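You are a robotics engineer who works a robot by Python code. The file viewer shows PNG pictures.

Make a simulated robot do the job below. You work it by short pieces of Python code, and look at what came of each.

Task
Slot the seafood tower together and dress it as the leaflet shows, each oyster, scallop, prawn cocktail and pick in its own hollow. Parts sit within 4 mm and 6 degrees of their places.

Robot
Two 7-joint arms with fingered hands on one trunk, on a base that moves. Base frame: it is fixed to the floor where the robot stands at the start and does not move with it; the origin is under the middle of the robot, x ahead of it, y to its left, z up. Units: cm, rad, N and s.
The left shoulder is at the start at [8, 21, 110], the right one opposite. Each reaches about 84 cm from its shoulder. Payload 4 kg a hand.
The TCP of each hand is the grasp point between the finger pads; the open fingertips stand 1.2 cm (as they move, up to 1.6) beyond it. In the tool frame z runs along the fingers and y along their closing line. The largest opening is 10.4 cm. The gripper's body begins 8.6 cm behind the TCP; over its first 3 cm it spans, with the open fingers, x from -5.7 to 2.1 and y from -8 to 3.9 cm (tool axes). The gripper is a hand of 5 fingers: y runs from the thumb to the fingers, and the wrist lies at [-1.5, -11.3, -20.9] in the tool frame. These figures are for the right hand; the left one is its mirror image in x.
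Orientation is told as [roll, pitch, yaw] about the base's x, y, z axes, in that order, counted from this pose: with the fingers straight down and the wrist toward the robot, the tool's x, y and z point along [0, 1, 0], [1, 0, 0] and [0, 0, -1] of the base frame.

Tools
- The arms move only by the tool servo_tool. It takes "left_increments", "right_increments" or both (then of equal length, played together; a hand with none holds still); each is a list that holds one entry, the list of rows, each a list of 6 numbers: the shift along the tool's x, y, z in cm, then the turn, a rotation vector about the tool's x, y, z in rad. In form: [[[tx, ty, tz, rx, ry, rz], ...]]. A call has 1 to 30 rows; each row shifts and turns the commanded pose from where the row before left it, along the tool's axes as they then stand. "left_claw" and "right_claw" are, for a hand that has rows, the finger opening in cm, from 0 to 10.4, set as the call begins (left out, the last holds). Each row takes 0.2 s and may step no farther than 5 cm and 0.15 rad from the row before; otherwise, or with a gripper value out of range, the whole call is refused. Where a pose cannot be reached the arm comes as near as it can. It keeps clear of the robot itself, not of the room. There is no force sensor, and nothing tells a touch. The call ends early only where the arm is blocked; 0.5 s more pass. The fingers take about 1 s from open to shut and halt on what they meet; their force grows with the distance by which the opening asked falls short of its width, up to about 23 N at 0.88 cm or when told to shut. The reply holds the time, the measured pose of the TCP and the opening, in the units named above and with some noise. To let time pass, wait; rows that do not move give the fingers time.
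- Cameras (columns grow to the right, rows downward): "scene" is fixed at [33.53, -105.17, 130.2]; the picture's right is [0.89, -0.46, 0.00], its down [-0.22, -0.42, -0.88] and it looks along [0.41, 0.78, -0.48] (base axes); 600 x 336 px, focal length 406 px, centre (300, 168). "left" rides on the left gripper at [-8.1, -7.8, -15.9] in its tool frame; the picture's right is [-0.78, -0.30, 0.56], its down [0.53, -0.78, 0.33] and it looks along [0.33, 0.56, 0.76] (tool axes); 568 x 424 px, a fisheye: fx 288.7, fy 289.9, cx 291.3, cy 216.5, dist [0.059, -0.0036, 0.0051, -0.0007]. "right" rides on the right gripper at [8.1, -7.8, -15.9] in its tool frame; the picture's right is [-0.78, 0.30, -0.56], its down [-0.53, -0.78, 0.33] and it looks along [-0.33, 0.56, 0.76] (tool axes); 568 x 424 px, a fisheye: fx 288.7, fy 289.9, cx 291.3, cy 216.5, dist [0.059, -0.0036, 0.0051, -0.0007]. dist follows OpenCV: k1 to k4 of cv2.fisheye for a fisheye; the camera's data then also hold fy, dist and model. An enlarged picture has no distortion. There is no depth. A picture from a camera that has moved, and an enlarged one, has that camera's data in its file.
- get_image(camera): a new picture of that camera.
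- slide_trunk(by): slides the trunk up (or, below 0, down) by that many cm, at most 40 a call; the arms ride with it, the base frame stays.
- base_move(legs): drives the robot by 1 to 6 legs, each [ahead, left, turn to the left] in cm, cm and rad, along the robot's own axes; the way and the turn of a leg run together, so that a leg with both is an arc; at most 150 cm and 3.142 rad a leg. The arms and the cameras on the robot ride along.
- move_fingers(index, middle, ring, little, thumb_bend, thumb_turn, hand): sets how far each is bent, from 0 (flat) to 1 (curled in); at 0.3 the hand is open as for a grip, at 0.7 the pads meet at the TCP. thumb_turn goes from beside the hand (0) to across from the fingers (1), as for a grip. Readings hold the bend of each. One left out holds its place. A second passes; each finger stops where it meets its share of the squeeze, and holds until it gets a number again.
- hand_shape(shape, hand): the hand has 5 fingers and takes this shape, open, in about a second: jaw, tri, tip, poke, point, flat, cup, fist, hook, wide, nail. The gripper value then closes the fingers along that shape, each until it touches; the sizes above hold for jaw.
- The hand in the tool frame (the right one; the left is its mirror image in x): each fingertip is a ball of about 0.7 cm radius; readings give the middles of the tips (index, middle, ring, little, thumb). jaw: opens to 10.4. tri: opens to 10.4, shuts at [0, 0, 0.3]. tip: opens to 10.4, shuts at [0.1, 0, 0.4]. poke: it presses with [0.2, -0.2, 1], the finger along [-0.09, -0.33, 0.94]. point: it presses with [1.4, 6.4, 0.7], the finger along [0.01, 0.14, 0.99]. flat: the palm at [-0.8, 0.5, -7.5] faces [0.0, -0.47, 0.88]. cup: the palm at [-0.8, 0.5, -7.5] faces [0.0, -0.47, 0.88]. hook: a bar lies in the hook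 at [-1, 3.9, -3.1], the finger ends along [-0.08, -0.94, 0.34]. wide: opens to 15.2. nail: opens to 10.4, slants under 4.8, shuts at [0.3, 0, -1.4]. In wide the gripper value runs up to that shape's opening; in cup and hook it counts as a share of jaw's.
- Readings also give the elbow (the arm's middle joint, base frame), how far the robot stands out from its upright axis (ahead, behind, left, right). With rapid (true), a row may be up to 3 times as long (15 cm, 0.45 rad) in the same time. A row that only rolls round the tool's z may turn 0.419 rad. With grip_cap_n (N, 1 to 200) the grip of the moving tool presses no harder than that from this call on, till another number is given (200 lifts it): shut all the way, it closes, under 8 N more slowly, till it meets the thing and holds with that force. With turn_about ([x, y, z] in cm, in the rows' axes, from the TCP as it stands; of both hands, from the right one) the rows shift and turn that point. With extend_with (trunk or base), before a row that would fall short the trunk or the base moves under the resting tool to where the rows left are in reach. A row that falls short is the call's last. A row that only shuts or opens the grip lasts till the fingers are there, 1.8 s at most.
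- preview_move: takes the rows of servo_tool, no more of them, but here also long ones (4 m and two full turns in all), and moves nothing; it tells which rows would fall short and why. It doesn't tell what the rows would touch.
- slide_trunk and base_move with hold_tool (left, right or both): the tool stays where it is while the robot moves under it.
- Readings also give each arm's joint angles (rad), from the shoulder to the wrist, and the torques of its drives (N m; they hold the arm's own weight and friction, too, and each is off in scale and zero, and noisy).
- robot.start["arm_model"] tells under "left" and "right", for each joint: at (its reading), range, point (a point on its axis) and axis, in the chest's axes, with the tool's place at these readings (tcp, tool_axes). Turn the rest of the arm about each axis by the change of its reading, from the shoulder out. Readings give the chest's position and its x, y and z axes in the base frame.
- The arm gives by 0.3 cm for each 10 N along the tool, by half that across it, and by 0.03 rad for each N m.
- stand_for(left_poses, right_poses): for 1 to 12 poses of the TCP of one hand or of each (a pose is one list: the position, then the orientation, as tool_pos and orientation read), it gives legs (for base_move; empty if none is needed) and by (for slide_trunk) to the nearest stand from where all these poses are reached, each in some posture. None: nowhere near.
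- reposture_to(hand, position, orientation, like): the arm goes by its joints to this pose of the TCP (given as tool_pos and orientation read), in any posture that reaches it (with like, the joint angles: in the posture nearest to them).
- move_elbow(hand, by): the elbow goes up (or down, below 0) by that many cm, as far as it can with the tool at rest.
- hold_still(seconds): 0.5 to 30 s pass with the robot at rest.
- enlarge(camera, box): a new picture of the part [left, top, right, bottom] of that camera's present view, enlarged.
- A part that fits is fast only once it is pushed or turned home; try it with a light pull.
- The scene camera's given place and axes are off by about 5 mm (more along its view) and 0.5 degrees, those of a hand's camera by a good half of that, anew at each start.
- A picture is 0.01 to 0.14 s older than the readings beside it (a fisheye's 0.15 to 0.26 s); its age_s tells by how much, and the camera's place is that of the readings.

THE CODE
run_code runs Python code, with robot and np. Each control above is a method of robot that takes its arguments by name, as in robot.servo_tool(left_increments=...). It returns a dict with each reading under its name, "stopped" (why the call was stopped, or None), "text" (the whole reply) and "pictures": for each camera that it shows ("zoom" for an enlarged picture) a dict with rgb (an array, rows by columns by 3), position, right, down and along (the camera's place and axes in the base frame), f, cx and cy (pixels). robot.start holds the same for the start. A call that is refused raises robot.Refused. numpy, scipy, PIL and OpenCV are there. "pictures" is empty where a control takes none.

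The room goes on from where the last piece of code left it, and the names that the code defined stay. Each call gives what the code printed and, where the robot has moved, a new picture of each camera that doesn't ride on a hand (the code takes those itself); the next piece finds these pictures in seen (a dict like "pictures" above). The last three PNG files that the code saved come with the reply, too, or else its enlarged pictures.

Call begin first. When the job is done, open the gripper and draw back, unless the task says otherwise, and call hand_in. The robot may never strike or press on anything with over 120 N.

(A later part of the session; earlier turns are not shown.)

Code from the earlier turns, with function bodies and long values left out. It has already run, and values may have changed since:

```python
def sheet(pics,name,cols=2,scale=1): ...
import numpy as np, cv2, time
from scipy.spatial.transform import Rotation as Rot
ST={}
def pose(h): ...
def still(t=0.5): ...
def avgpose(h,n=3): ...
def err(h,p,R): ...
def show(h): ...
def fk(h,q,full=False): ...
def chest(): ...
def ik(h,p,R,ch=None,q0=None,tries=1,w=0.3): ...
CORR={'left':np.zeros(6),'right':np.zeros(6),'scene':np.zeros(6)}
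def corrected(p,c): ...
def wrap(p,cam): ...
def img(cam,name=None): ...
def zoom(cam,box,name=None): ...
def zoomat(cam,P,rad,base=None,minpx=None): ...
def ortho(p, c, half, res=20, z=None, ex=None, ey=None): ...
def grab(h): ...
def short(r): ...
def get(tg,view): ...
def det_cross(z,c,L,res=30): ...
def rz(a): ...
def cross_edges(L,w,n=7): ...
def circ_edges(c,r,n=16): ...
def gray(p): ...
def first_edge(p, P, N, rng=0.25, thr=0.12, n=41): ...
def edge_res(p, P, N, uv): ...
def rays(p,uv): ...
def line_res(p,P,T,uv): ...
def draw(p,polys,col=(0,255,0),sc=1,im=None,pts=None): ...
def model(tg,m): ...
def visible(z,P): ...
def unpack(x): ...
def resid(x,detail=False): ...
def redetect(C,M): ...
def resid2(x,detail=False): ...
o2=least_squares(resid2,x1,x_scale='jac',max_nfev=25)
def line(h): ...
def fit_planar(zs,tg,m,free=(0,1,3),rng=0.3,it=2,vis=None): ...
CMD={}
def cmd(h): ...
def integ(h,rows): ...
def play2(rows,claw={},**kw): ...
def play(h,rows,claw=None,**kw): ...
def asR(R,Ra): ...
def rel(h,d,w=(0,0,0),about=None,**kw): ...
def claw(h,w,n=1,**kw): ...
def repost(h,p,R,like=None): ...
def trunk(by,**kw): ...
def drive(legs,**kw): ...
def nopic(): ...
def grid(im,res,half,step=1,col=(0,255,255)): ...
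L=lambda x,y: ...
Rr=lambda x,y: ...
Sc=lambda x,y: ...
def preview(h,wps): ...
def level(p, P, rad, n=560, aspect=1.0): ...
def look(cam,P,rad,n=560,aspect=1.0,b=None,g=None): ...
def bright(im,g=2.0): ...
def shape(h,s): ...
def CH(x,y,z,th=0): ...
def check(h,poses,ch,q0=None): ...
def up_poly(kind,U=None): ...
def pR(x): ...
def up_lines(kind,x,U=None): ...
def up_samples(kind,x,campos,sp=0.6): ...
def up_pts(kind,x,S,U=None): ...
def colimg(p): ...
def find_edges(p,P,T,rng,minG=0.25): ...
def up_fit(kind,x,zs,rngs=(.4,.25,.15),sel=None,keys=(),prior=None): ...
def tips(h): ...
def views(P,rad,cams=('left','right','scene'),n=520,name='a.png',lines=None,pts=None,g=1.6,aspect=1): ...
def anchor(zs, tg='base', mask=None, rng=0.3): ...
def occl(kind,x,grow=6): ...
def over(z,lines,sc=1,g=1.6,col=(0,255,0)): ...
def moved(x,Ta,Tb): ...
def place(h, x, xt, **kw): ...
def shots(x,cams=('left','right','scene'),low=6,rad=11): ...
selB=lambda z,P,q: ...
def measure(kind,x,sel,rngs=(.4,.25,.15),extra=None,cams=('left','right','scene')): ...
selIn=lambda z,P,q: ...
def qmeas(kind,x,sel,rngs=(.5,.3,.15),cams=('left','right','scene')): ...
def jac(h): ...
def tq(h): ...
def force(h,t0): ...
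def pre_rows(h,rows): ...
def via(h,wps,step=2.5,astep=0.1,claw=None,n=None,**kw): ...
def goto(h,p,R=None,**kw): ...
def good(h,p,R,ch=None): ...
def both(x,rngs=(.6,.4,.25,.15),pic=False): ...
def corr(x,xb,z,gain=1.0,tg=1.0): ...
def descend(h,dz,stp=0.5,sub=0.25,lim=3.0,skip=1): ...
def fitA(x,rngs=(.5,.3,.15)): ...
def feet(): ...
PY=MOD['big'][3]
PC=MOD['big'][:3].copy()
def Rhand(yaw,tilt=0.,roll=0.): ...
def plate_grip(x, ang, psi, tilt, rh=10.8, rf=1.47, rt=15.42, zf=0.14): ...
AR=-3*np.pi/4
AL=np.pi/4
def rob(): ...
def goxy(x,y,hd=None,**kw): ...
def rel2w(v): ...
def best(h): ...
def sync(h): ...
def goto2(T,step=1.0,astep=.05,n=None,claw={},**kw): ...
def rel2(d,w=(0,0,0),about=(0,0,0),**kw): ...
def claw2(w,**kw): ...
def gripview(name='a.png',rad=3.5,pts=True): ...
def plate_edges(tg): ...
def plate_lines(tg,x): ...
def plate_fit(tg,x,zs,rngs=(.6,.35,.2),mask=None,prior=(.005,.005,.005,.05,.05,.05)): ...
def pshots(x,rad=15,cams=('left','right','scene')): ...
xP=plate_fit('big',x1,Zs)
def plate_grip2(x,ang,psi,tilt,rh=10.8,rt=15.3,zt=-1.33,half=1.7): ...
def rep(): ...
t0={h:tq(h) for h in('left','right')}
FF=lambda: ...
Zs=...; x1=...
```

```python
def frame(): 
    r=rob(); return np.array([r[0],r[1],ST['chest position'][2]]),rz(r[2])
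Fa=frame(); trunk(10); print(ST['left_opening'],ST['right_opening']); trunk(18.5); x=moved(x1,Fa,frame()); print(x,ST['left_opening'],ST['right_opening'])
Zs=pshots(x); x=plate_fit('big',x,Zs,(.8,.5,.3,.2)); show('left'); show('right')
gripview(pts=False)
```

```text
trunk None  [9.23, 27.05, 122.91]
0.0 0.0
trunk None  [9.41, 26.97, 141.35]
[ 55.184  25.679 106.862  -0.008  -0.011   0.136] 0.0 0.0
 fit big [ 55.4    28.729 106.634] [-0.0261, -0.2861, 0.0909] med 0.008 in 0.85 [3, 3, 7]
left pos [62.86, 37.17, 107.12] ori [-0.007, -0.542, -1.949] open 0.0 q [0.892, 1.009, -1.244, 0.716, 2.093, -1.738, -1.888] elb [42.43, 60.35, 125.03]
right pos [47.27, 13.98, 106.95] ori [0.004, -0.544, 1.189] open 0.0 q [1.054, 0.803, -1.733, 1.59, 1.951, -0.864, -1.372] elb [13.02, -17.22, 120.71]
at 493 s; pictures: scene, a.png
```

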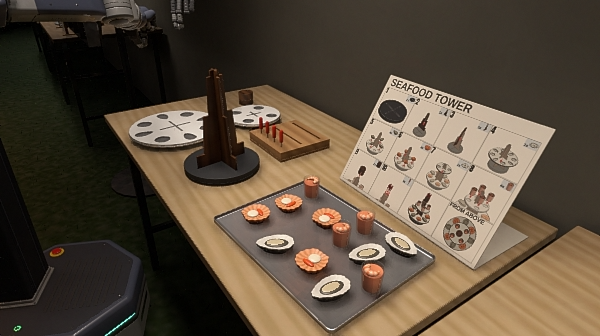

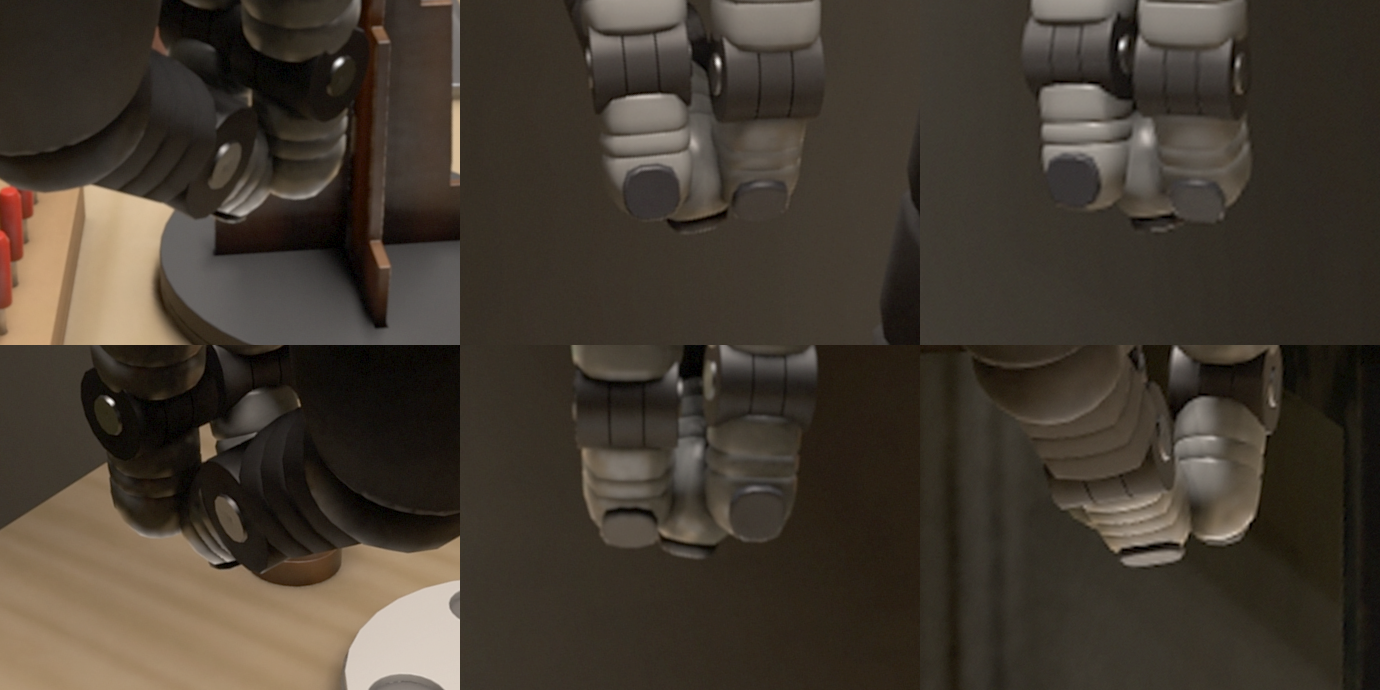

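```python
claw2(2.6,grip_cap_n=200); trunk(-18)
b=img('scene'); Zs=pshots(xP); 
x=plate_fit('big',xP,Zs,(1.5,1,.6,.35,.2)); x=plate_fit('big',x,Zs,(.6,.35,.2))
sheet([over(z,plate_lines('big',x),g=1.2) for z in Zs],'a.png',3)
r=rob()
for tl in(.54,.88):
  for psi in(.27,.4):
    a=plate_grip2(xP,AR,psi,tl); b=plate_grip2(xP,AL,psi,tl)
    for st in [(9,27,108,-.3),(12,27,105,-.45),(12,29,100,-.55),(14,25,100,-.4)]:
        qa=ik('right',a[0]+[0,0,3],a[1],CH(*st)); qb=ik('left',b[0]+[0,0,3],b[1],CH(*st)); print(tl,psi,st,qa[1:3],qa[3].round(),qb[1:3],qb[0].round(1),qb[3].round())
```

```text
trunk None  [9.21, 26.88, 123.74]
 fit big [55.129 25.376 77.206] [-0.0004, 0.0003, 0.1961] med 0.037 in 0.62 [220, 199, 184]
 fit big [55.128 25.376 77.206] [-0.0004, 0.0004, 0.196] med 0.037 in 0.62 [220, 199, 184]
0.54 0.27 (9, 27, 108, -0.3) (0.0, 0.78) [ 13. -11.  82.] (0.0, 0.26) [ 0.9  1.1 -1.2  0.9  2.1 -1.8 -1.7] [42. 62. 93.]
0.54 0.27 (12, 27, 105, -0.45) (0.0, 0.81) [ 14. -13.  81.] (0.0, 0.28) [ 1.3  1.1 -1.3  1.2  2.2 -1.7 -1.6] [43. 64. 90.]
0.54 0.27 (12, 29, 100, -0.55) (0.0, 0.79) [ 15. -13.  79.] (0.0, 0.26) [ 1.5  1.1 -1.2  1.3  2.2 -1.7 -1.4] [44. 65. 85.]
0.54 0.27 (14, 25, 100, -0.4) (0.0, 0.61) [ 17. -17.  78.] (0.0, 0.25) [ 1.3  1.1 -1.3  1.3  2.3 -1.8 -1.5] [44. 65. 87.]
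0.54 0.4 (9, 27, 108, -0.3) (0.0, 0.73) [ 16. -13.  84.] (0.0, 0.36) [ 1.1  1.  -1.2  1.   2.1 -1.7 -1.6] [40. 63. 91.]
0.54 0.4 (12, 27, 105, -0.45) (0.0, 0.74) [ 17. -14.  83.] (0.0, 0.34) [ 1.4  1.  -1.2  1.3  2.1 -1.7 -1.5] [40. 64. 88.]
0.54 0.4 (12, 29, 100, -0.55) (0.0, 0.7) [ 17. -14.  81.] (0.0, 0.29) [ 1.5  1.  -1.1  1.4  2.1 -1.7 -1.3] [42. 64. 82.]
0.54 0.4 (14, 25, 100, -0.4) (0.0, 0.73) [ 19. -18.  79.] (0.0, 0.31) [ 1.4  1.1 -1.2  1.4  2.2 -1.7 -1.4] [41. 64. 84.]
0.88 0.27 (9, 27, 108, -0.3) (0.0, 0.61) [11. -3. 79.] (0.01, 0.01) [ 0.8  1.  -1.   0.5  2.2 -2.  -1.9] [44. 58. 91.]
0.88 0.27 (12, 27, 105, -0.45) (0.0, 0.67) [11. -6. 77.] (0.0, 0.09) [ 1.3  0.9 -1.2  0.9  2.3 -1.9 -1.7] [43. 61. 87.]
0.88 0.27 (12, 29, 100, -0.55) (0.0, 0.69) [12. -7. 74.] (0.0, 0.11) [ 1.4  0.9 -1.1  1.1  2.3 -1.9 -1.5] [43. 62. 81.]
0.88 0.27 (14, 25, 100, -0.4) (0.0, 0.68) [13. -7. 72.] (0.0, 0.1) [ 1.3  1.  -1.1  1.1  2.4 -1.9 -1.5] [43. 62. 83.]
0.88 0.4 (9, 27, 108, -0.3) (0.0, 0.58) [14. -8. 81.] (0.0, 0.15) [ 1.   0.9 -1.   0.7  2.2 -1.9 -1.8] [40. 60. 89.]
0.88 0.4 (12, 27, 105, -0.45) (0.0, 0.61) [14. -9. 78.] (0.0, 0.17) [ 1.4  0.8 -1.1  1.1  2.2 -1.8 -1.6] [40. 61. 84.]
0.88 0.4 (12, 29, 100, -0.55) (0.0, 0.59) [15. -9. 75.] (0.0, 0.16) [ 1.5  0.8 -1.   1.3  2.2 -1.9 -1.4] [41. 61. 78.]
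0.88 0.4 (14, 25, 100, -0.4) (0.0, 0.65) [ 16. -11.  73.] (0.0, 0.17) [ 1.4  0.9 -1.1  1.2  2.3 -1.8 -1.5] [40. 61. 80.]
at 498 s; pictures: scene, a.png
```

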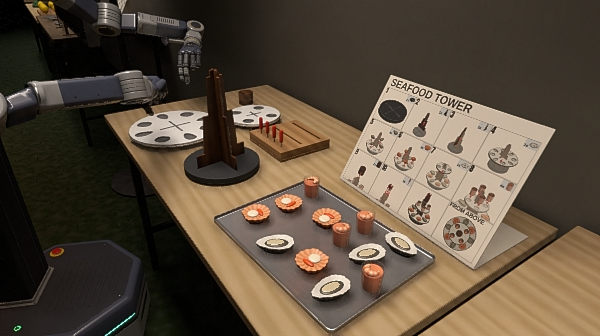

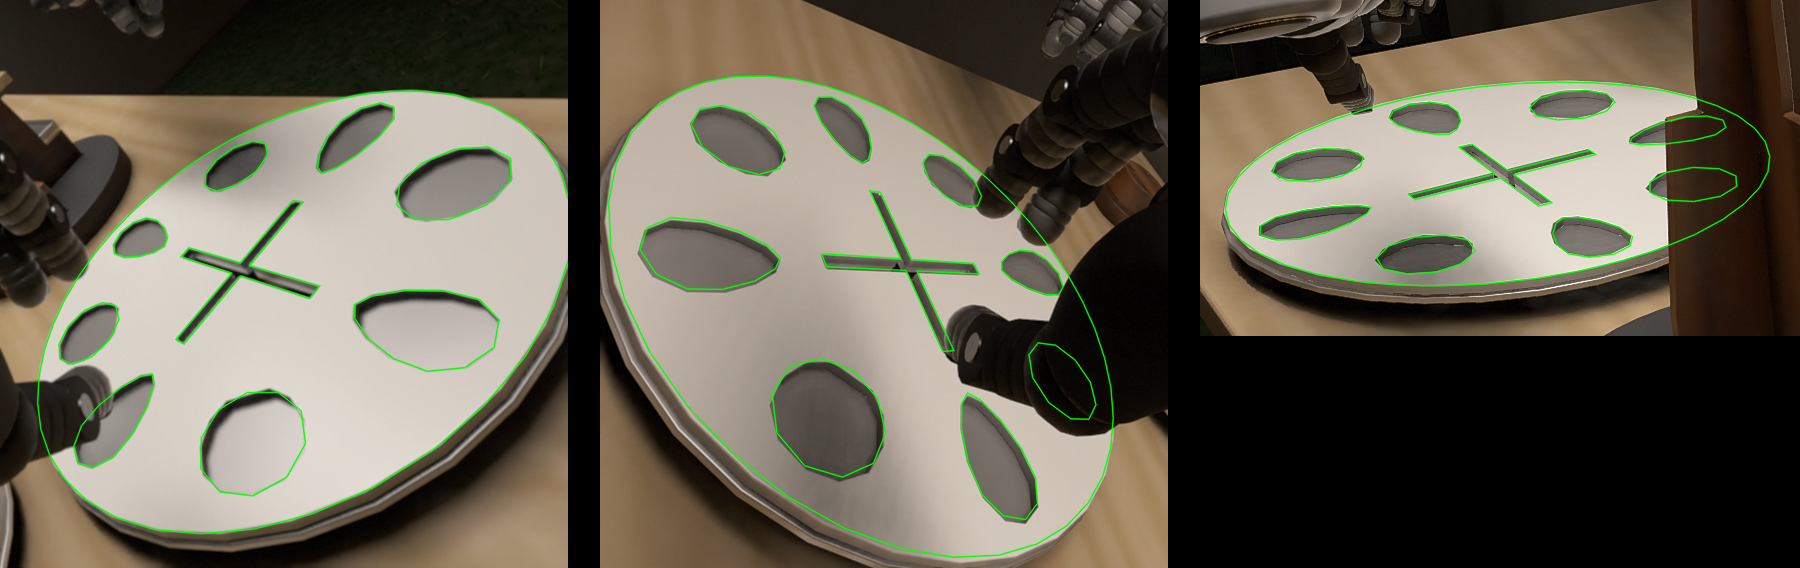

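```python
# refine hollow outlines from the calibration views
def outline(c,ang0,r0,zs,angs):
    out=[]
    for a in angs:
        v=[]
        for z in zs:
            for k in range(4):
                for s in(1,-1):
                    W=rz(PY+ang0+k*np.pi/2); d=np.array([np.cos(a),s*np.sin(a),0]); P=PC+W@(np.array([c,0,0])+r0(a)*d)
                    uv,ok,off=first_edge(z,P[None],(W@d)[None],.6,.08,61)
                    if ok[0]: v.append(r0(a)+off[0])
        out.append(np.median(v))
    return np.array(out)
zs=[corrected(get('big',v),CORR[get('big',v)['cam']]+o2.x[38:].reshape(-1,6)[v]) for v in (12,4,13,0)]
an=np.linspace(0,np.pi,37)
rs=outline(10.8,np.pi/4,lambda a:2.4,zs,an); ro=outline(10.8,0,lambda a:1/np.hypot(np.cos(a)/2.95,np.sin(a)/1.8),zs,an)
def poly(r,eps=.035):
    p=np.c_[10.8+r*np.cos(an),r*np.sin(an)]; q=cv2.approxPolyDP((p*1000).astype(np.int32)[:,None,:],eps*1000,False)[:,0]/1000.
    print(q.round(2).tolist()); q=np.r_[q,q[-2:0:-1]*[1,-1]]; return np.c_[q,np.zeros(len(q))]
_s=poly(rs); _o=poly(ro)
HOLL=[_o@rz(k*np.pi/2).T for k in range(4)]+[_s@rz(np.pi/4+k*np.pi/2).T for k in range(4)]
xP=plate_fit('big',x,Zs,(.35,.2)); 
for st in [(10,34,106,-.4),(8,35,106,-.3),(12,33,104,-.4)]:
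  for tl,dz in((.54,0),(.9,3),(.9,30)):
    a=plate_grip2(xP,AR,.25,tl); b=plate_grip2(xP,AL,.25,tl)
    qa=ik('right',a[0]+[0,0,dz],a[1],CH(*st)); qb=ik('left',b[0]+[0,0,dz],b[1],CH(*st)); print(st,tl,dz,qa[1:3],qa[3].round(),qb[1:3],qb[0].round(1),qb[3].round())
nopic()
```

```text
[[13.22, 0.0], [12.92, 1.23], [12.82, 1.41], [12.04, 2.15], [11.85, 2.25], [10.59, 2.39], [9.41, 1.99], [9.23, 1.87], [8.52, 1.06], [8.5, 0.0]]
[[13.58, 0.0], [13.18, 1.11], [12.06, 1.8], [10.64, 1.82], [9.16, 1.38], [8.05, 0.74], [7.74, 0.27], [7.62, 0.0]]
 fit big [55.123 25.371 77.204] [-0.0012, 0.0004, 0.1963] med 0.031 in 0.71 [293, 264, 248]
(10, 34, 106, -0.4) 0.54 0 (0.0, 0.67) [13. -7. 83.] (0.0, 0.41) [ 1.1  0.9 -1.2  1.1  2.  -1.6 -1.6] [42. 67. 88.]
(10, 34, 106, -0.4) 0.9 3 (0.0, 0.52) [12. -3. 80.] (0.0, 0.23) [ 1.   0.8 -1.   0.9  2.2 -1.8 -1.7] [42. 65. 85.]
(10, 34, 106, -0.4) 0.9 30 (0.0, 0.58) [22. -9. 89.] (0.0, 0.27) [ 0.9  1.2 -0.6  1.2  2.3 -1.7 -0.9] [49. 64. 93.]
(8, 35, 106, -0.3) 0.54 0 (0.0, 0.65) [13. -6. 83.] (0.0, 0.4) [ 0.8  1.  -1.1  0.9  2.  -1.6 -1.6] [42. 66. 89.]
(8, 35, 106, -0.3) 0.9 3 (0.0, 0.49) [13. -2. 80.] (0.0, 0.2) [ 0.7  0.9 -0.9  0.7  2.2 -1.8 -1.7] [42. 64. 87.]
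(8, 35, 106, -0.3) 0.9 30 (0.0, 0.56) [22. -8. 89.] (0.0, 0.26) [ 0.7  1.2 -0.5  1.   2.3 -1.7 -1. ] [47. 64. 95.]
(12, 33, 104, -0.4) 0.54 0 (0.0, 0.68) [14. -9. 81.] (0.0, 0.42) [ 1.2  0.9 -1.3  1.3  2.1 -1.6 -1.5] [43. 68. 86.]
(12, 33, 104, -0.4) 0.9 3 (0.0, 0.54) [13. -4. 78.] (0.0, 0.24) [ 1.1  0.8 -1.1  1.1  2.2 -1.8 -1.6] [42. 65. 83.]
(12, 33, 104, -0.4) 0.9 30 (0.0, 0.6) [ 24. -10.  87.] (0.0, 0.28) [ 0.9  1.2 -0.5  1.3  2.3 -1.7 -0.9] [50. 64. 91.]
at 498 s; pictures: none.png
```

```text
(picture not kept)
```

```python
rel2([0,0,16],step=2); goxy(10,32.5,-.38); show('left'); trunk(-17.5); show('left'); show('right')
Zs=pshots(xP); xP=plate_fit('big',xP,Zs,(.5,.35,.2)); xP[2:5]=[77.3,0,0]
TL=.58; PS=.22
G={'right':plate_grip2(xP,AR,PS,TL),'left':plate_grip2(xP,AL,PS,TL)}
goto2({h:(G[h][0]-3.0*G[h][1][:,2]+[0,0,.3],G[h][1]) for h in G},1.0,.04); show('left'); show('right')
goto2({h:(G[h][0]+[0,0,.5],G[h][1]) for h in G},.5); still()
rep(); gripview()
```

```text
drive None  [9.43, 32.7, -0.383]
left pos [64.2, 38.38, 105.06] ori [-0.005, -0.542, -2.03] open 2.74 q [0.979, 1.194, -1.127, 1.019, 2.222, -1.782, -1.492] elb [46.84, 66.23, 111.71]
trunk None  [9.96, 32.69, 106.09]
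left pos [64.18, 38.32, 87.58] ori [-0.004, -0.542, -2.031] open 2.74 q [0.979, 1.197, -1.127, 1.019, 2.224, -1.782, -1.492] elb [46.78, 66.02, 94.26]
right pos [46.82, 16.66, 87.55] ori [0.004, -0.543, 1.105] open 2.35 q [0.97, 1.127, -1.484, 1.855, 2.009, -0.874, -0.909] elb [12.92, -16.57, 93.08]
 fit big [55.025 25.25  77.279] [-0.0004, -0.0002, 0.1968] med 0.036 in 0.67 [274, 245, 258]
left pos [62.63, 38.84, 79.93] ori [0.003, -0.581, -1.946] open 2.74 q [1.08, 1.011, -1.187, 1.063, 2.129, -1.695, -1.6] elb [42.75, 66.75, 89.58]
right pos [47.26, 11.88, 79.95] ori [0.004, -0.579, 1.201] open 2.35 q [1.012, 0.953, -1.51, 1.574, 2.105, -1.112, -1.326] elb [11.42, -14.32, 88.38]
left 2.74 dev [-0.03  0.09 -0.18] r,z [[12.06, 0.94], [12.39, 0.96], [15.68, -1.23]]
right 2.35 dev [-0.02  0.03 -0.01] r,z [[12.35, 1.15], [12.04, 1.05], [15.65, -1.11]]
at 511 s; pictures: scene, a.png
```

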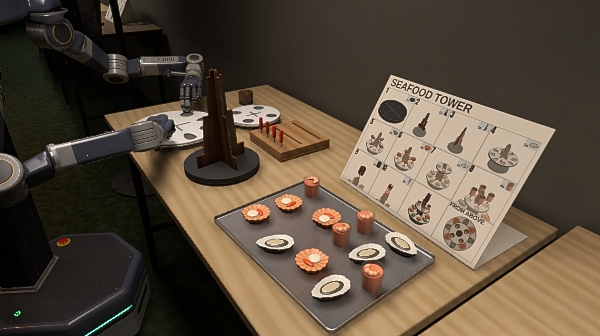

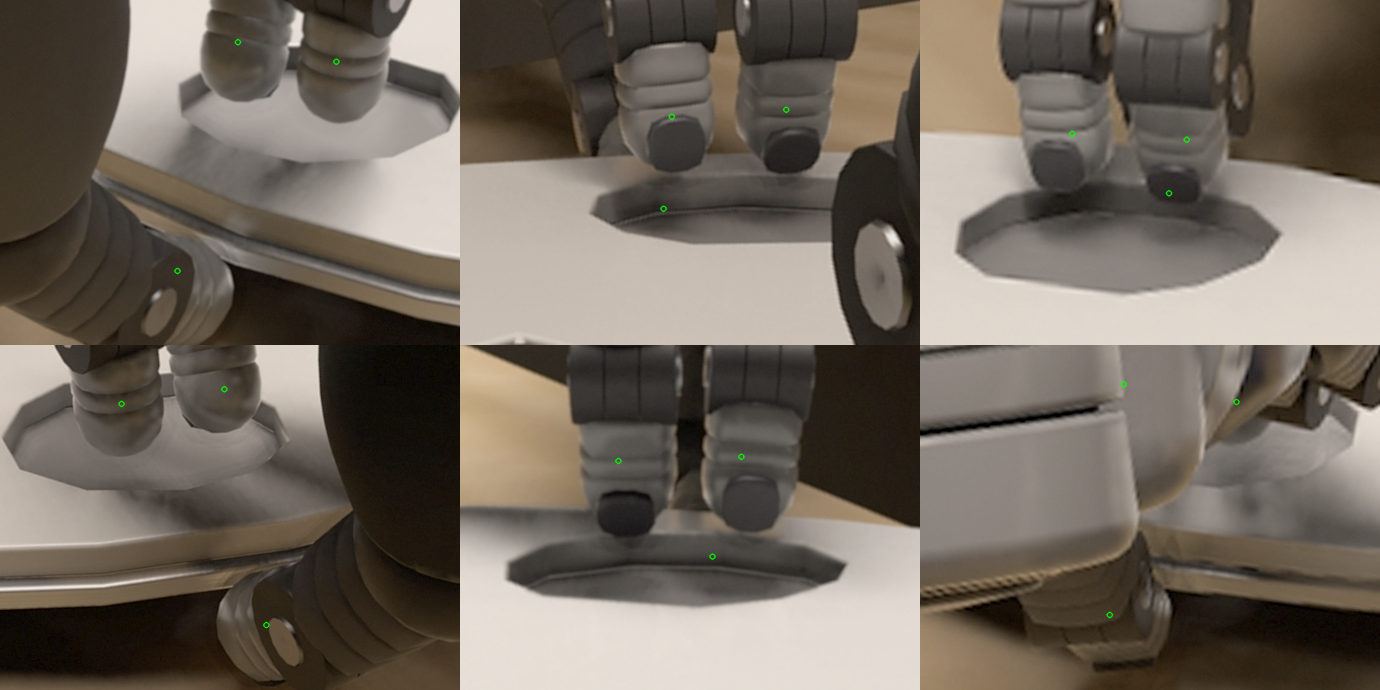

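```python
t0={h:tq(h) for h in('left','right')}
goto2({'left':(cmd('left')[0]-[0,0,.42],cmd('left')[1]),'right':(cmd('right')[0]-[0,0,.52],cmd('right')[1])},n=3); print(FF())
print(claw2(0,grip_cap_n=4)); still(); rel2([0,0,-.2],n=2); print(claw2(0,grip_cap_n=8)); still(); print(FF())
def rep(x):
    for h in('left','right'):
        p,R=best(h); t=(p+np.array(ST[h+'_fingertips'])[[0,1,4]]@R.T-x[:3])@pR(x); print(h,ST[h+'_opening'],'tilt %.2f'%-ST[h+'_orientation'][1],'dev',(p-cmd(h)[0]).round(2),'r,z',np.c_[np.hypot(t[:,0],t[:,1]),t[:,2]].round(2).tolist())
rep(xP)
rel2([0,0,2.2],n=14); still()
x=plate_fit('big',xP+[0,0,1.9,0,0,0],pshots(xP),(.8,.5,.3,.2)); rep(x)
def roll2(da,n=6,inw=0.):
    T={}
    for h in('left','right'):
        p,R=cmd(h); piv=tips(h)[[0,1]].mean(0); ax=R[:,0]; W=Rot.from_rotvec(-da*ax).as_matrix(); u=R[:,1]*[1,1,0]; u/=np.linalg.norm(u)
        T[h]=(piv+W@(p-piv)+inw*u,W@R)
    goto2(T,n=n)
roll2(.1,inw=.05); still(); x=plate_fit('big',x,pshots(x),(.6,.35,.2)); rep(x); gripview(pts=False)
```

```text
[[0.2, 0.0, 1.8], [-0.4, -1.1, 2.9]]
(1.93, 1.56)
(1.7, 1.47)
[[-1.4, -2.2, 2.5], [2.0, 1.8, 3.9]]
left 1.71 tilt 0.58 dev [ 0.02  0.07 -0.02] r,z [[12.43, 0.23], [12.78, 0.27], [15.22, -1.33]]
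right 1.47 tilt 0.58 dev [0.09 0.15 0.2 ] r,z [[12.55, 0.25], [12.42, 0.28], [15.06, -1.32]]
 fit big [55.039 25.104 79.199] [-0.0069, -0.0044, 0.2013] med 0.025 in 0.82 [225, 153, 139]
left 1.66 tilt 0.58 dev [-0.07  0.06 -0.1 ] r,z [[12.84, 0.51], [13.01, 0.41], [15.46, -1.25]]
right 1.36 tilt 0.58 dev [ 0.01  0.31 -0.04] r,z [[12.6, 0.26], [12.22, 0.26], [15.09, -1.39]]
 fit big [55.085 25.278 78.872] [0.0126, 0.0105, 0.2] med 0.023 in 0.83 [220, 128, 161]
left 1.54 tilt 0.68 dev [-0.01  0.17 -0.08] r,z [[12.78, 0.71], [13.08, 0.64], [15.17, -1.22]]
right 1.28 tilt 0.68 dev [-0.03  0.02 -0.12] r,z [[12.97, 0.52], [12.69, 0.46], [15.32, -1.33]]
at 522 s; pictures: scene, a.png
```

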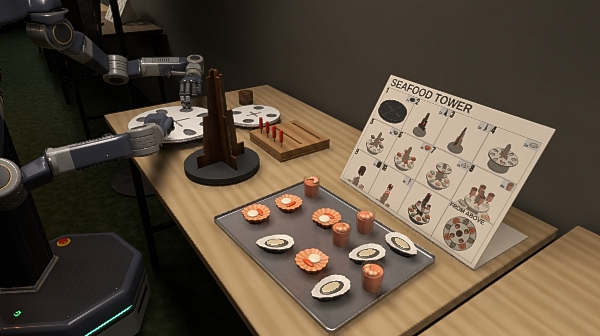

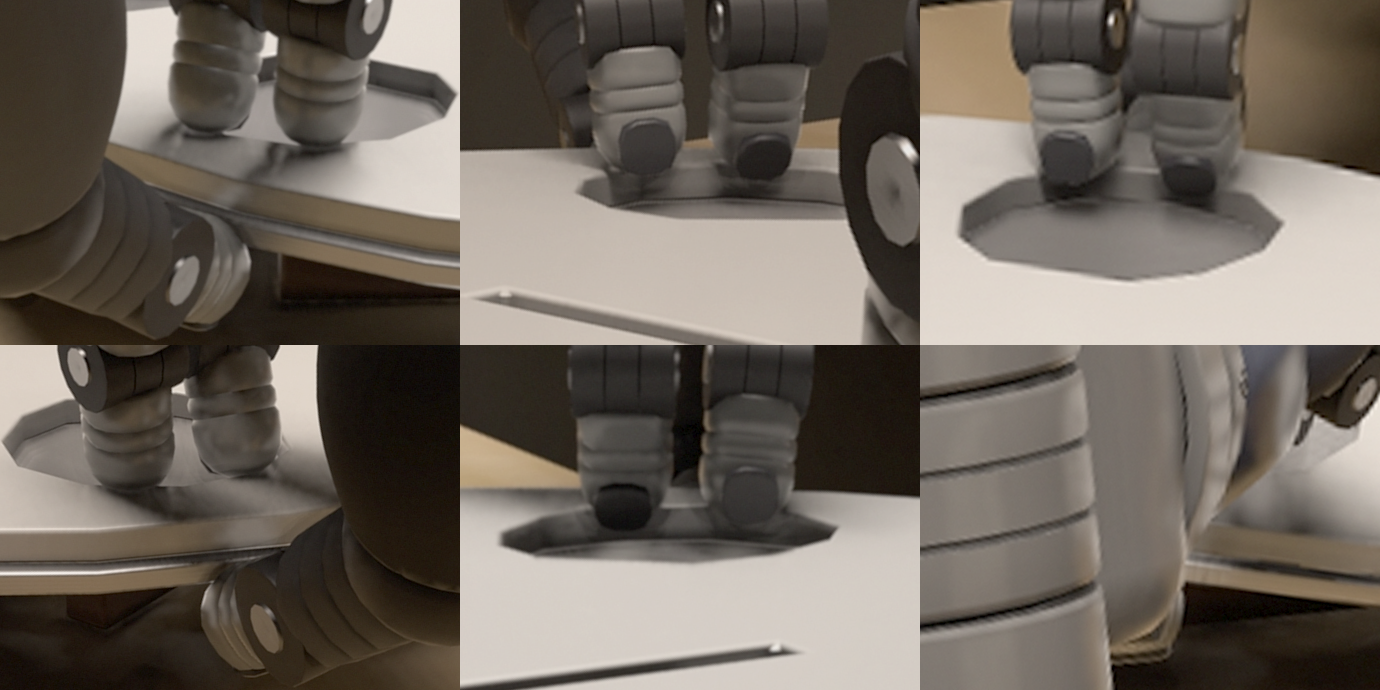

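```python
rel2([0,0,-(x[2]-77.3)],n=10); claw2(2.4,grip_cap_n=200); still()
xP=plate_fit('big',np.r_[x[:2],77.3,0,0,x[5]],pshots(x),(.6,.35,.2)); xP[2:5]=[77.3,0,0]
TL=.82; PS=.2
def GG(x,rt,zt,half=1.98,tl=None): return {'right':plate_grip2(x,AR,PS,tl or TL,rt=rt,zt=zt,half=half),'left':plate_grip2(x,AL,PS,tl or TL,rt=rt,zt=zt,half=half)}
goto2(GG(xP,16.0,-.9,tl=.68),.3,.04); goto2(GG(xP,15.9,-1.1),.3,.03); still(); show('left'); show('right'); rep(xP); gripview()
```

```text
fit big [55.089 25.311 77.259] [0.0003, -0.0018, 0.2001] med 0.016 in 0.92 [234, 164, 166]
left pos [62.33, 38.15, 77.85] ori [-0.002, -0.822, -1.959] open 2.53 q [1.0, 0.925, -1.141, 0.831, 2.248, -1.805, -1.765] elb [42.99, 64.26, 87.55]
right pos [47.66, 12.84, 77.85] ori [-0.006, -0.817, 1.191] open 2.47 q [1.047, 0.742, -1.485, 1.431, 2.21, -1.199, -1.583] elb [10.09, -9.86, 84.13]
left 2.53 tilt 0.82 dev [-0.15  0.19 -0.04] r,z [[13.22, 1.62], [13.36, 1.68], [16.02, -1.25]]
right 2.47 tilt 0.82 dev [-0.11  0.2  -0.02] r,z [[13.33, 1.62], [12.95, 1.6], [15.85, -1.14]]
at 529 s; pictures: scene, a.png
```

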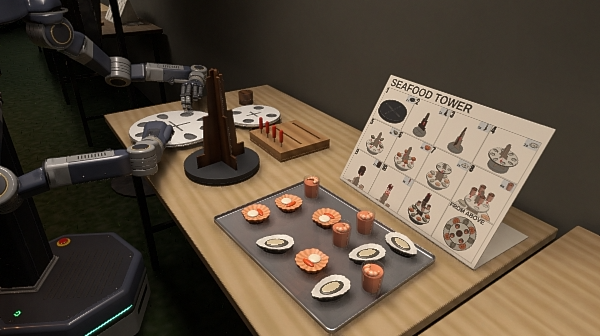

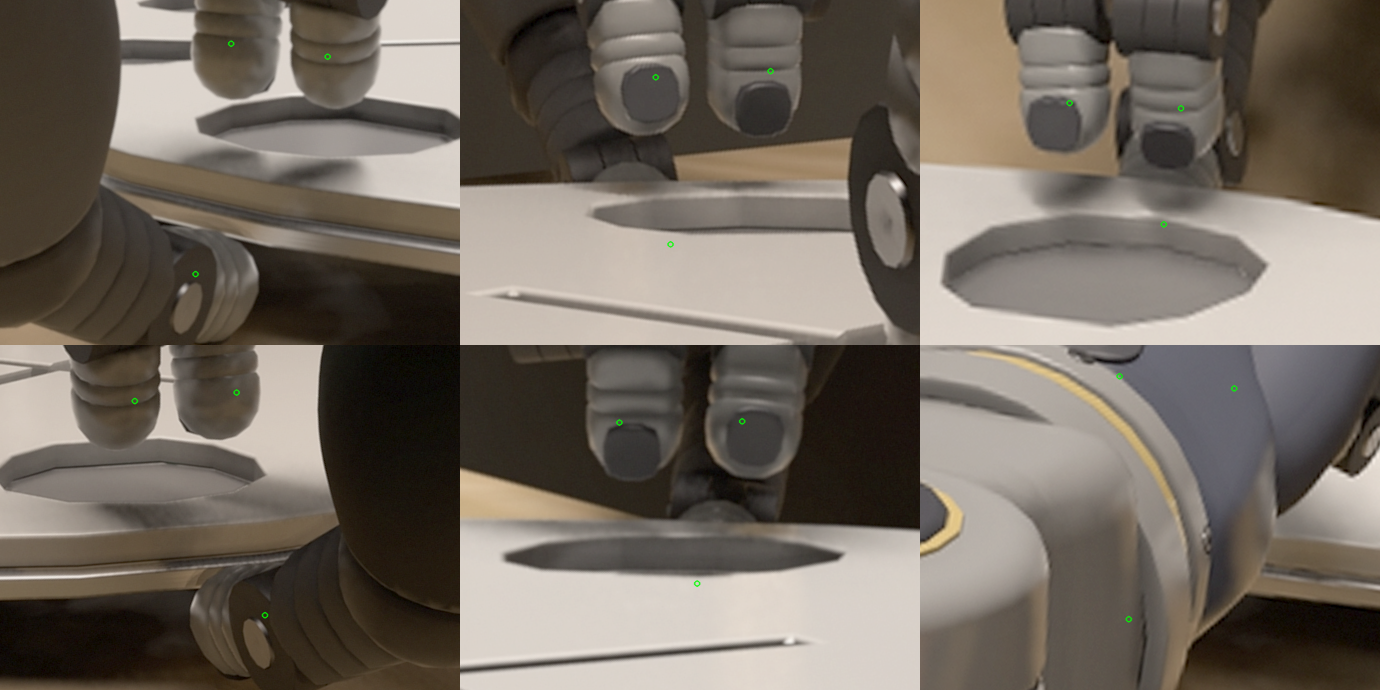

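```python
for h in('left','right'):
    p,R=cmd(h); CMD[h]=(p+np.array([-.11,.16,-.03]),R)
t0={h:tq(h) for h in('left','right')}
goto2(GG(xP,15.6,-1.3),n=3); t0={h:tq(h) for h in('left','right')}
goto2(GG(xP,15.45,-1.6),n=3); print(FF()); rep(xP)
goto2(GG(xP,15.0,-1.6),n=4); print(FF()); x=plate_fit('big',xP,pshots(xP),(.5,.3,.2)); rep(x)
goto2(GG(xP,14.5,-1.55),n=4); print(FF()); x=plate_fit('big',x,pshots(x),(.5,.3,.2)); rep(x); gripview(pts=False)
```

```text
[[0.6, 0.8, 2.3], [0.3, -0.7, 1.3]]
left 2.18 tilt 0.82 dev [-0.07 -0.06 -0.09] r,z [[12.58, 1.07], [12.75, 1.12], [15.12, -1.55]]
right 2.47 tilt 0.81 dev [0.05 0.04 0.01] r,z [[12.92, 1.15], [12.56, 1.13], [15.43, -1.42]]
[[0.9, 3.6, 4.2], [-1.9, -3.7, 3.2]]
 fit big [55.061 25.15  77.321] [-0.0008, -0.0018, 0.2008] med 0.017 in 0.93 [197, 117, 194]
left 2.45 tilt 0.82 dev [ 0.11 -0.01  0.11] r,z [[12.41, 1.23], [12.61, 1.29], [15.19, -1.51]]
right 2.48 tilt 0.81 dev [-0.07 -0.12  0.07] r,z [[12.53, 1.2], [12.15, 1.18], [15.01, -1.56]]
[[3.5, 7.9, 5.9], [-4.0, -6.7, 4.5]]
 fit big [55.139 25.24  77.318] [-0.0007, -0.0016, 0.1992] med 0.017 in 0.91 [223, 137, 190]
left 2.24 tilt 0.81 dev [0.25 0.32 0.34] r,z [[12.15, 1.52], [12.35, 1.57], [15.04, -1.55]]
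right 2.48 tilt 0.81 dev [-0.06 -0.38  0.24] r,z [[12.35, 1.42], [11.98, 1.39], [15.07, -1.51]]
at 534 s; pictures: scene, a.png
```

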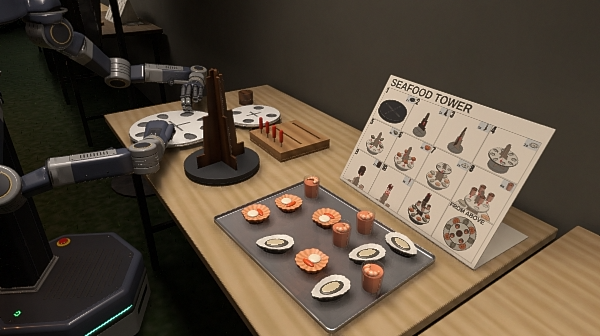

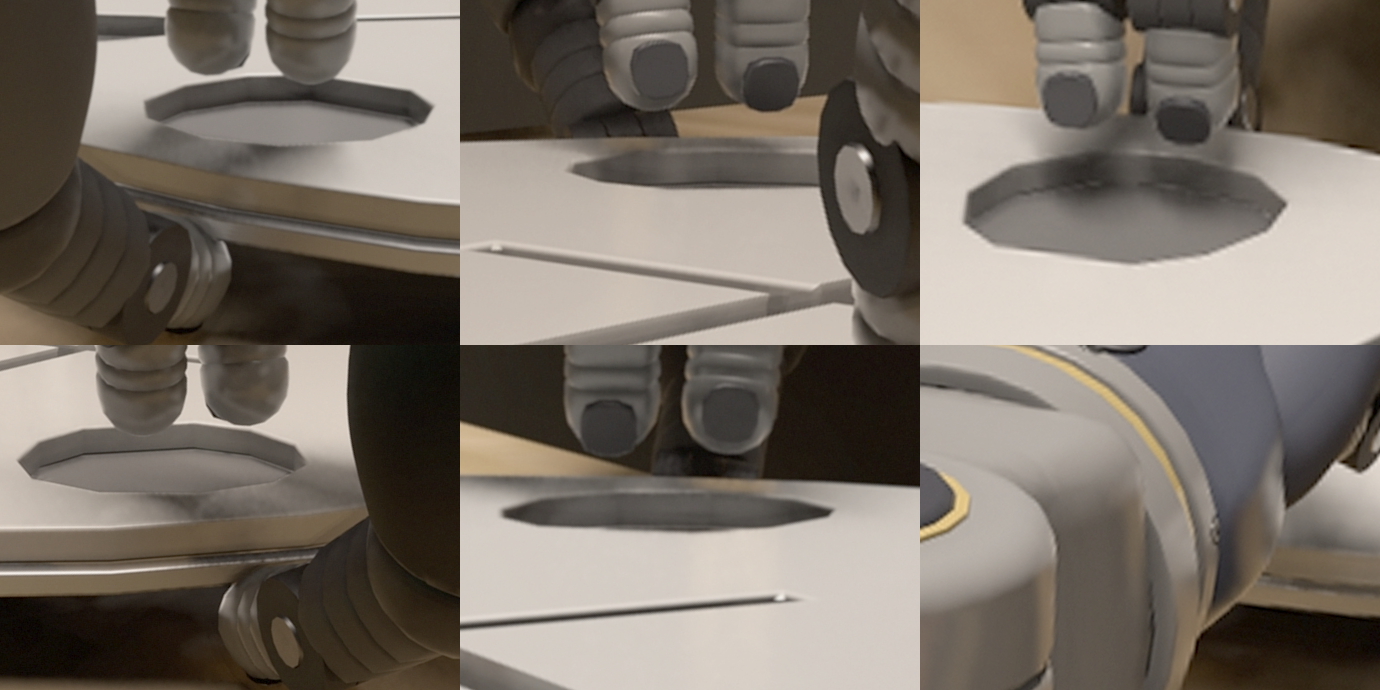

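```python
goto2(GG(xP,14.5,-1.3),n=4); print(FF()); x=plate_fit('big',x,pshots(x),(.5,.3,.2)); rep(x)
goto2(GG(xP,14.25,-1.25),n=4); print(FF()); x=plate_fit('big',x,pshots(x),(.5,.3,.2)); rep(x); gripview(pts=False)
```

```text
[[3.5, 8.3, 2.4], [-4.0, -6.2, -0.7]]
 fit big [55.213 25.484 77.323] [-0.0024, -0.0044, 0.199] med 0.021 in 0.86 [212, 131, 191]
left 2.17 tilt 0.81 dev [0.16 0.27 0.03] r,z [[11.8, 1.44], [12.01, 1.49], [14.7, -1.62]]
right 2.45 tilt 0.81 dev [ 0.13 -0.1   0.11] r,z [[12.26, 1.54], [11.9, 1.51], [14.98, -1.41]]
[[3.4, 6.2, -1.6], [-3.1, -5.4, -4.0]]
 fit big [55.126 25.205 77.469] [-0.0123, -0.0111, 0.1974] med 0.019 in 0.90 [174, 151, 194]
left 2.43 tilt 0.81 dev [ 0.06  0.16 -0.12] r,z [[11.7, 1.24], [11.89, 1.27], [14.64, -1.63]]
right 2.45 tilt 0.81 dev [ 0.01 -0.21 -0.21] r,z [[11.89, 1.11], [11.51, 1.06], [14.46, -1.83]]
at 536 s; pictures: scene, a.png
```

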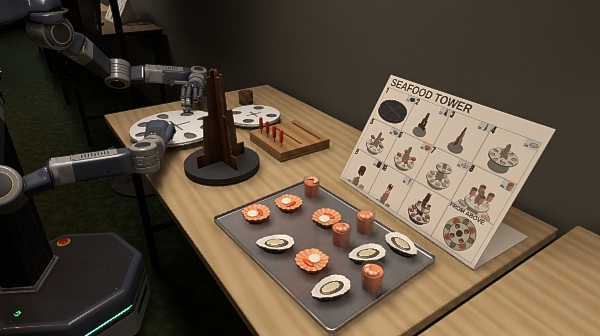

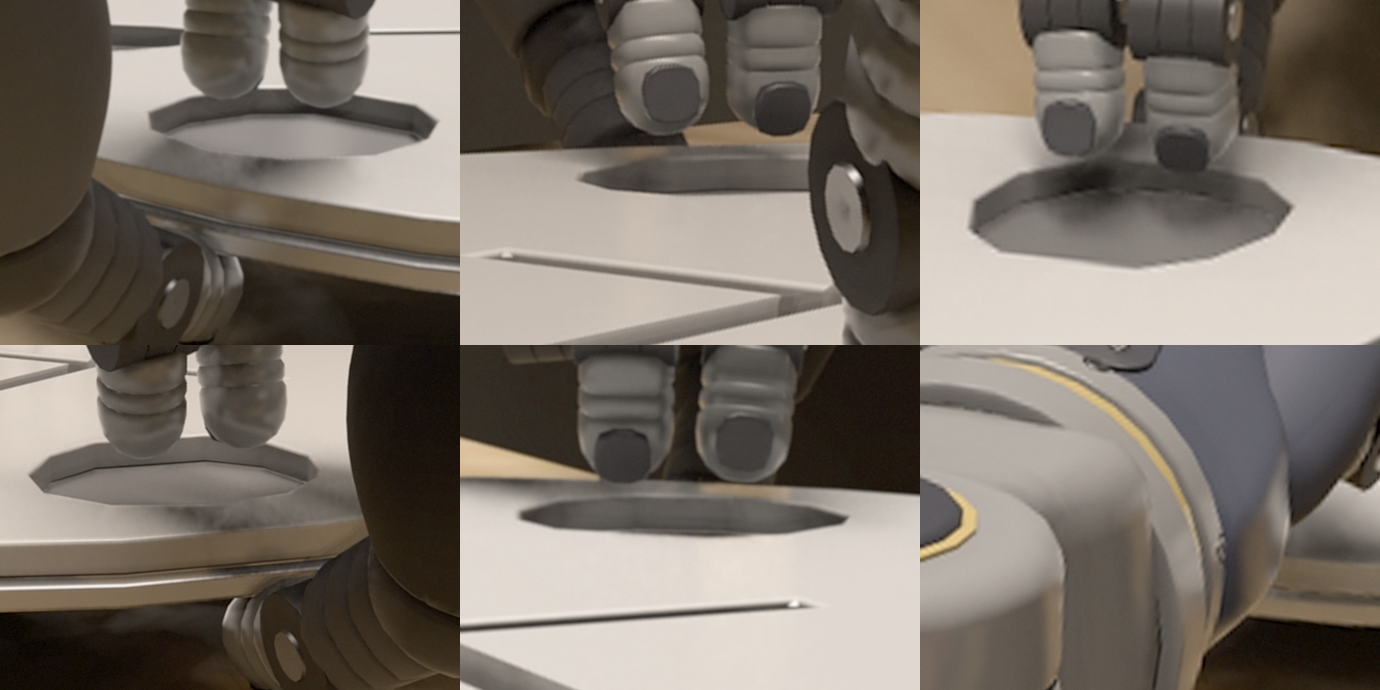

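```python
def radial(d,dz=0,**kw):
    T={}
    for h in('left','right'):
        p,R=cmd(h); u=R[:,1]*[1,1,0]; u/=np.linalg.norm(u); T[h]=(p+d*u+[0,0,dz],R)
    goto2(T,**kw)
radial(-.25,n=3,claw={'left':1.8,'right':1.8}); x=plate_fit('big',x,pshots(x),(.5,.3,.2)); print(FF()); rep(x)
radial(-.2,n=3,claw={'left':0,'right':0},grip_cap_n=8); still(); x=plate_fit('big',x,pshots(x),(.5,.3,.2)); print(FF()); rep(x)
print(claw2(0,grip_cap_n=15)); still(); x=plate_fit('big',x,pshots(x),(.5,.3,.2)); print(FF()); rep(x); gripview(pts=False)
```

```text
fit big [55.149 25.347 77.587] [-0.0087, -0.014, 0.1965] med 0.019 in 0.90 [66, 21, 193]
[[-0.2, -0.4, -2.8], [-0.1, -0.8, -4.4]]
left 1.73 tilt 0.82 dev [-0.08 -0.19 -0.12] r,z [[11.74, 0.73], [11.91, 0.86], [14.18, -1.81]]
right 1.89 tilt 0.82 dev [ 0.08 -0.05 -0.08] r,z [[12.33, 0.99], [12.07, 1.02], [14.62, -1.69]]
 fit big [55.167 25.432 77.513] [-0.008, -0.0141, 0.1974] med 0.014 in 0.95 [190, 111, 195]
[[-2.0, -3.2, -4.3], [2.2, 2.7, -4.3]]
left 0.74 tilt 0.83 dev [-0.01 -0.26 -0.27] r,z [[12.37, 0.24], [12.6, 0.21], [14.11, -1.66]]
right 0.81 tilt 0.82 dev [ 0.2   0.22 -0.16] r,z [[12.85, 0.27], [12.6, 0.31], [14.55, -1.61]]
(0.98, 0.8)
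 fit big [55.09  25.383 77.56 ] [-0.0004, -0.0111, 0.1969] med 0.025 in 0.84 [131, 103, 174]
[[-2.0, -3.7, -3.4], [2.2, 2.6, -4.2]]
left 0.85 tilt 0.83 dev [-0.06 -0.28 -0.29] r,z [[12.47, -0.03], [12.58, 0.07], [14.14, -1.78]]
right 0.78 tilt 0.82 dev [ 0.23  0.22 -0.26] r,z [[12.75, 0.16], [12.4, 0.23], [14.41, -1.63]]
at 542 s; pictures: scene, a.png
```

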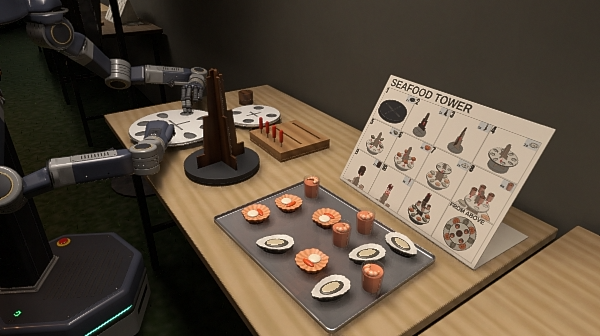

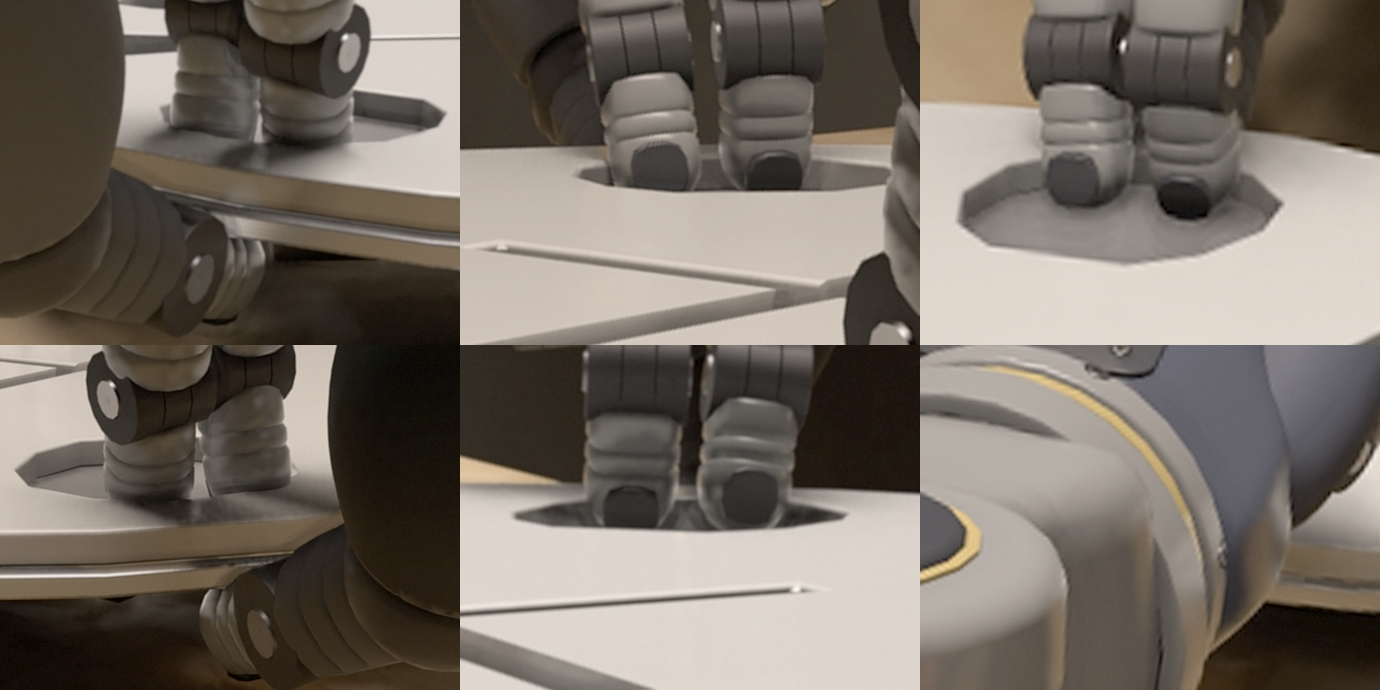

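```python
radial(.33,n=3); rel2([0,0,2.0],n=8); still(); x=plate_fit('big',x+[0,0,2,0,0,0],pshots(x),(.7,.4,.2)); print(FF()); rep(x)
def ride(fn,x):
    Fa=frame(); C0={h:cmd(h) for h in('left','right')}; fn(); still(); Fb=frame(); W=Fb[1]@Fa[1].T
    for h in C0: CMD[h]=(Fb[0]+W@(C0[h][0]-Fa[0]),W@C0[h][1])
    print('open',ST['left_opening'],ST['right_opening']); return moved(x,Fa,Fb)
x=ride(lambda:trunk(3),x); x=plate_fit('big',x,pshots(x),(.8,.5,.3,.2)); rep(x)
x=ride(lambda:trunk(-3),x); x=plate_fit('big',x,pshots(x),(.8,.5,.3,.2)); rep(x); print(FF())
gripview(pts=False)
```

```text
fit big [55.2   25.51  79.688] [0.0053, -0.005, 0.1971] med 0.019 in 0.92 [137, 27, 195]
[[1.1, 2.7, -3.5], [-1.5, -2.5, -4.2]]
left 0.88 tilt 0.83 dev [ 0.01 -0.05 -0.06] r,z [[12.28, 0.02], [12.54, 0.24], [14.0, -1.69]]
right 0.76 tilt 0.82 dev [0.09 0.05 0.07] r,z [[12.95, 0.39], [12.68, 0.43], [14.45, -1.4]]
trunk None  [9.97, 32.58, 108.91]
open 0.81 0.79
 fit big [55.223 25.596 82.684] [0.0091, 0.0006, 0.1965] med 0.020 in 0.85 [175, 87, 192]
left 0.81 tilt 0.82 dev [-0.02  0.    0.01] r,z [[12.12, -0.09], [12.51, 0.1], [13.96, -1.69]]
right 0.79 tilt 0.82 dev [ 0.02 -0.06  0.06] r,z [[13.03, 0.31], [12.87, 0.32], [14.67, -1.51]]
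trunk None  [10.02, 32.63, 106.18]
open 0.81 0.79
 fit big [55.126 25.466 79.804] [0.008, 0.0085, 0.1954] med 0.016 in 0.88 [188, 160, 193]
left 0.81 tilt 0.82 dev [-0.   -0.03 -0.19] r,z [[12.31, -0.02], [12.65, 0.13], [14.11, -1.67]]
right 0.79 tilt 0.82 dev [-0.05  0.03 -0.05] r,z [[12.84, 0.26], [12.67, 0.28], [14.46, -1.57]]
[[-0.1, 0.4, -3.9], [-0.6, -0.8, -4.4]]
at 550 s; pictures: scene, a.png
```

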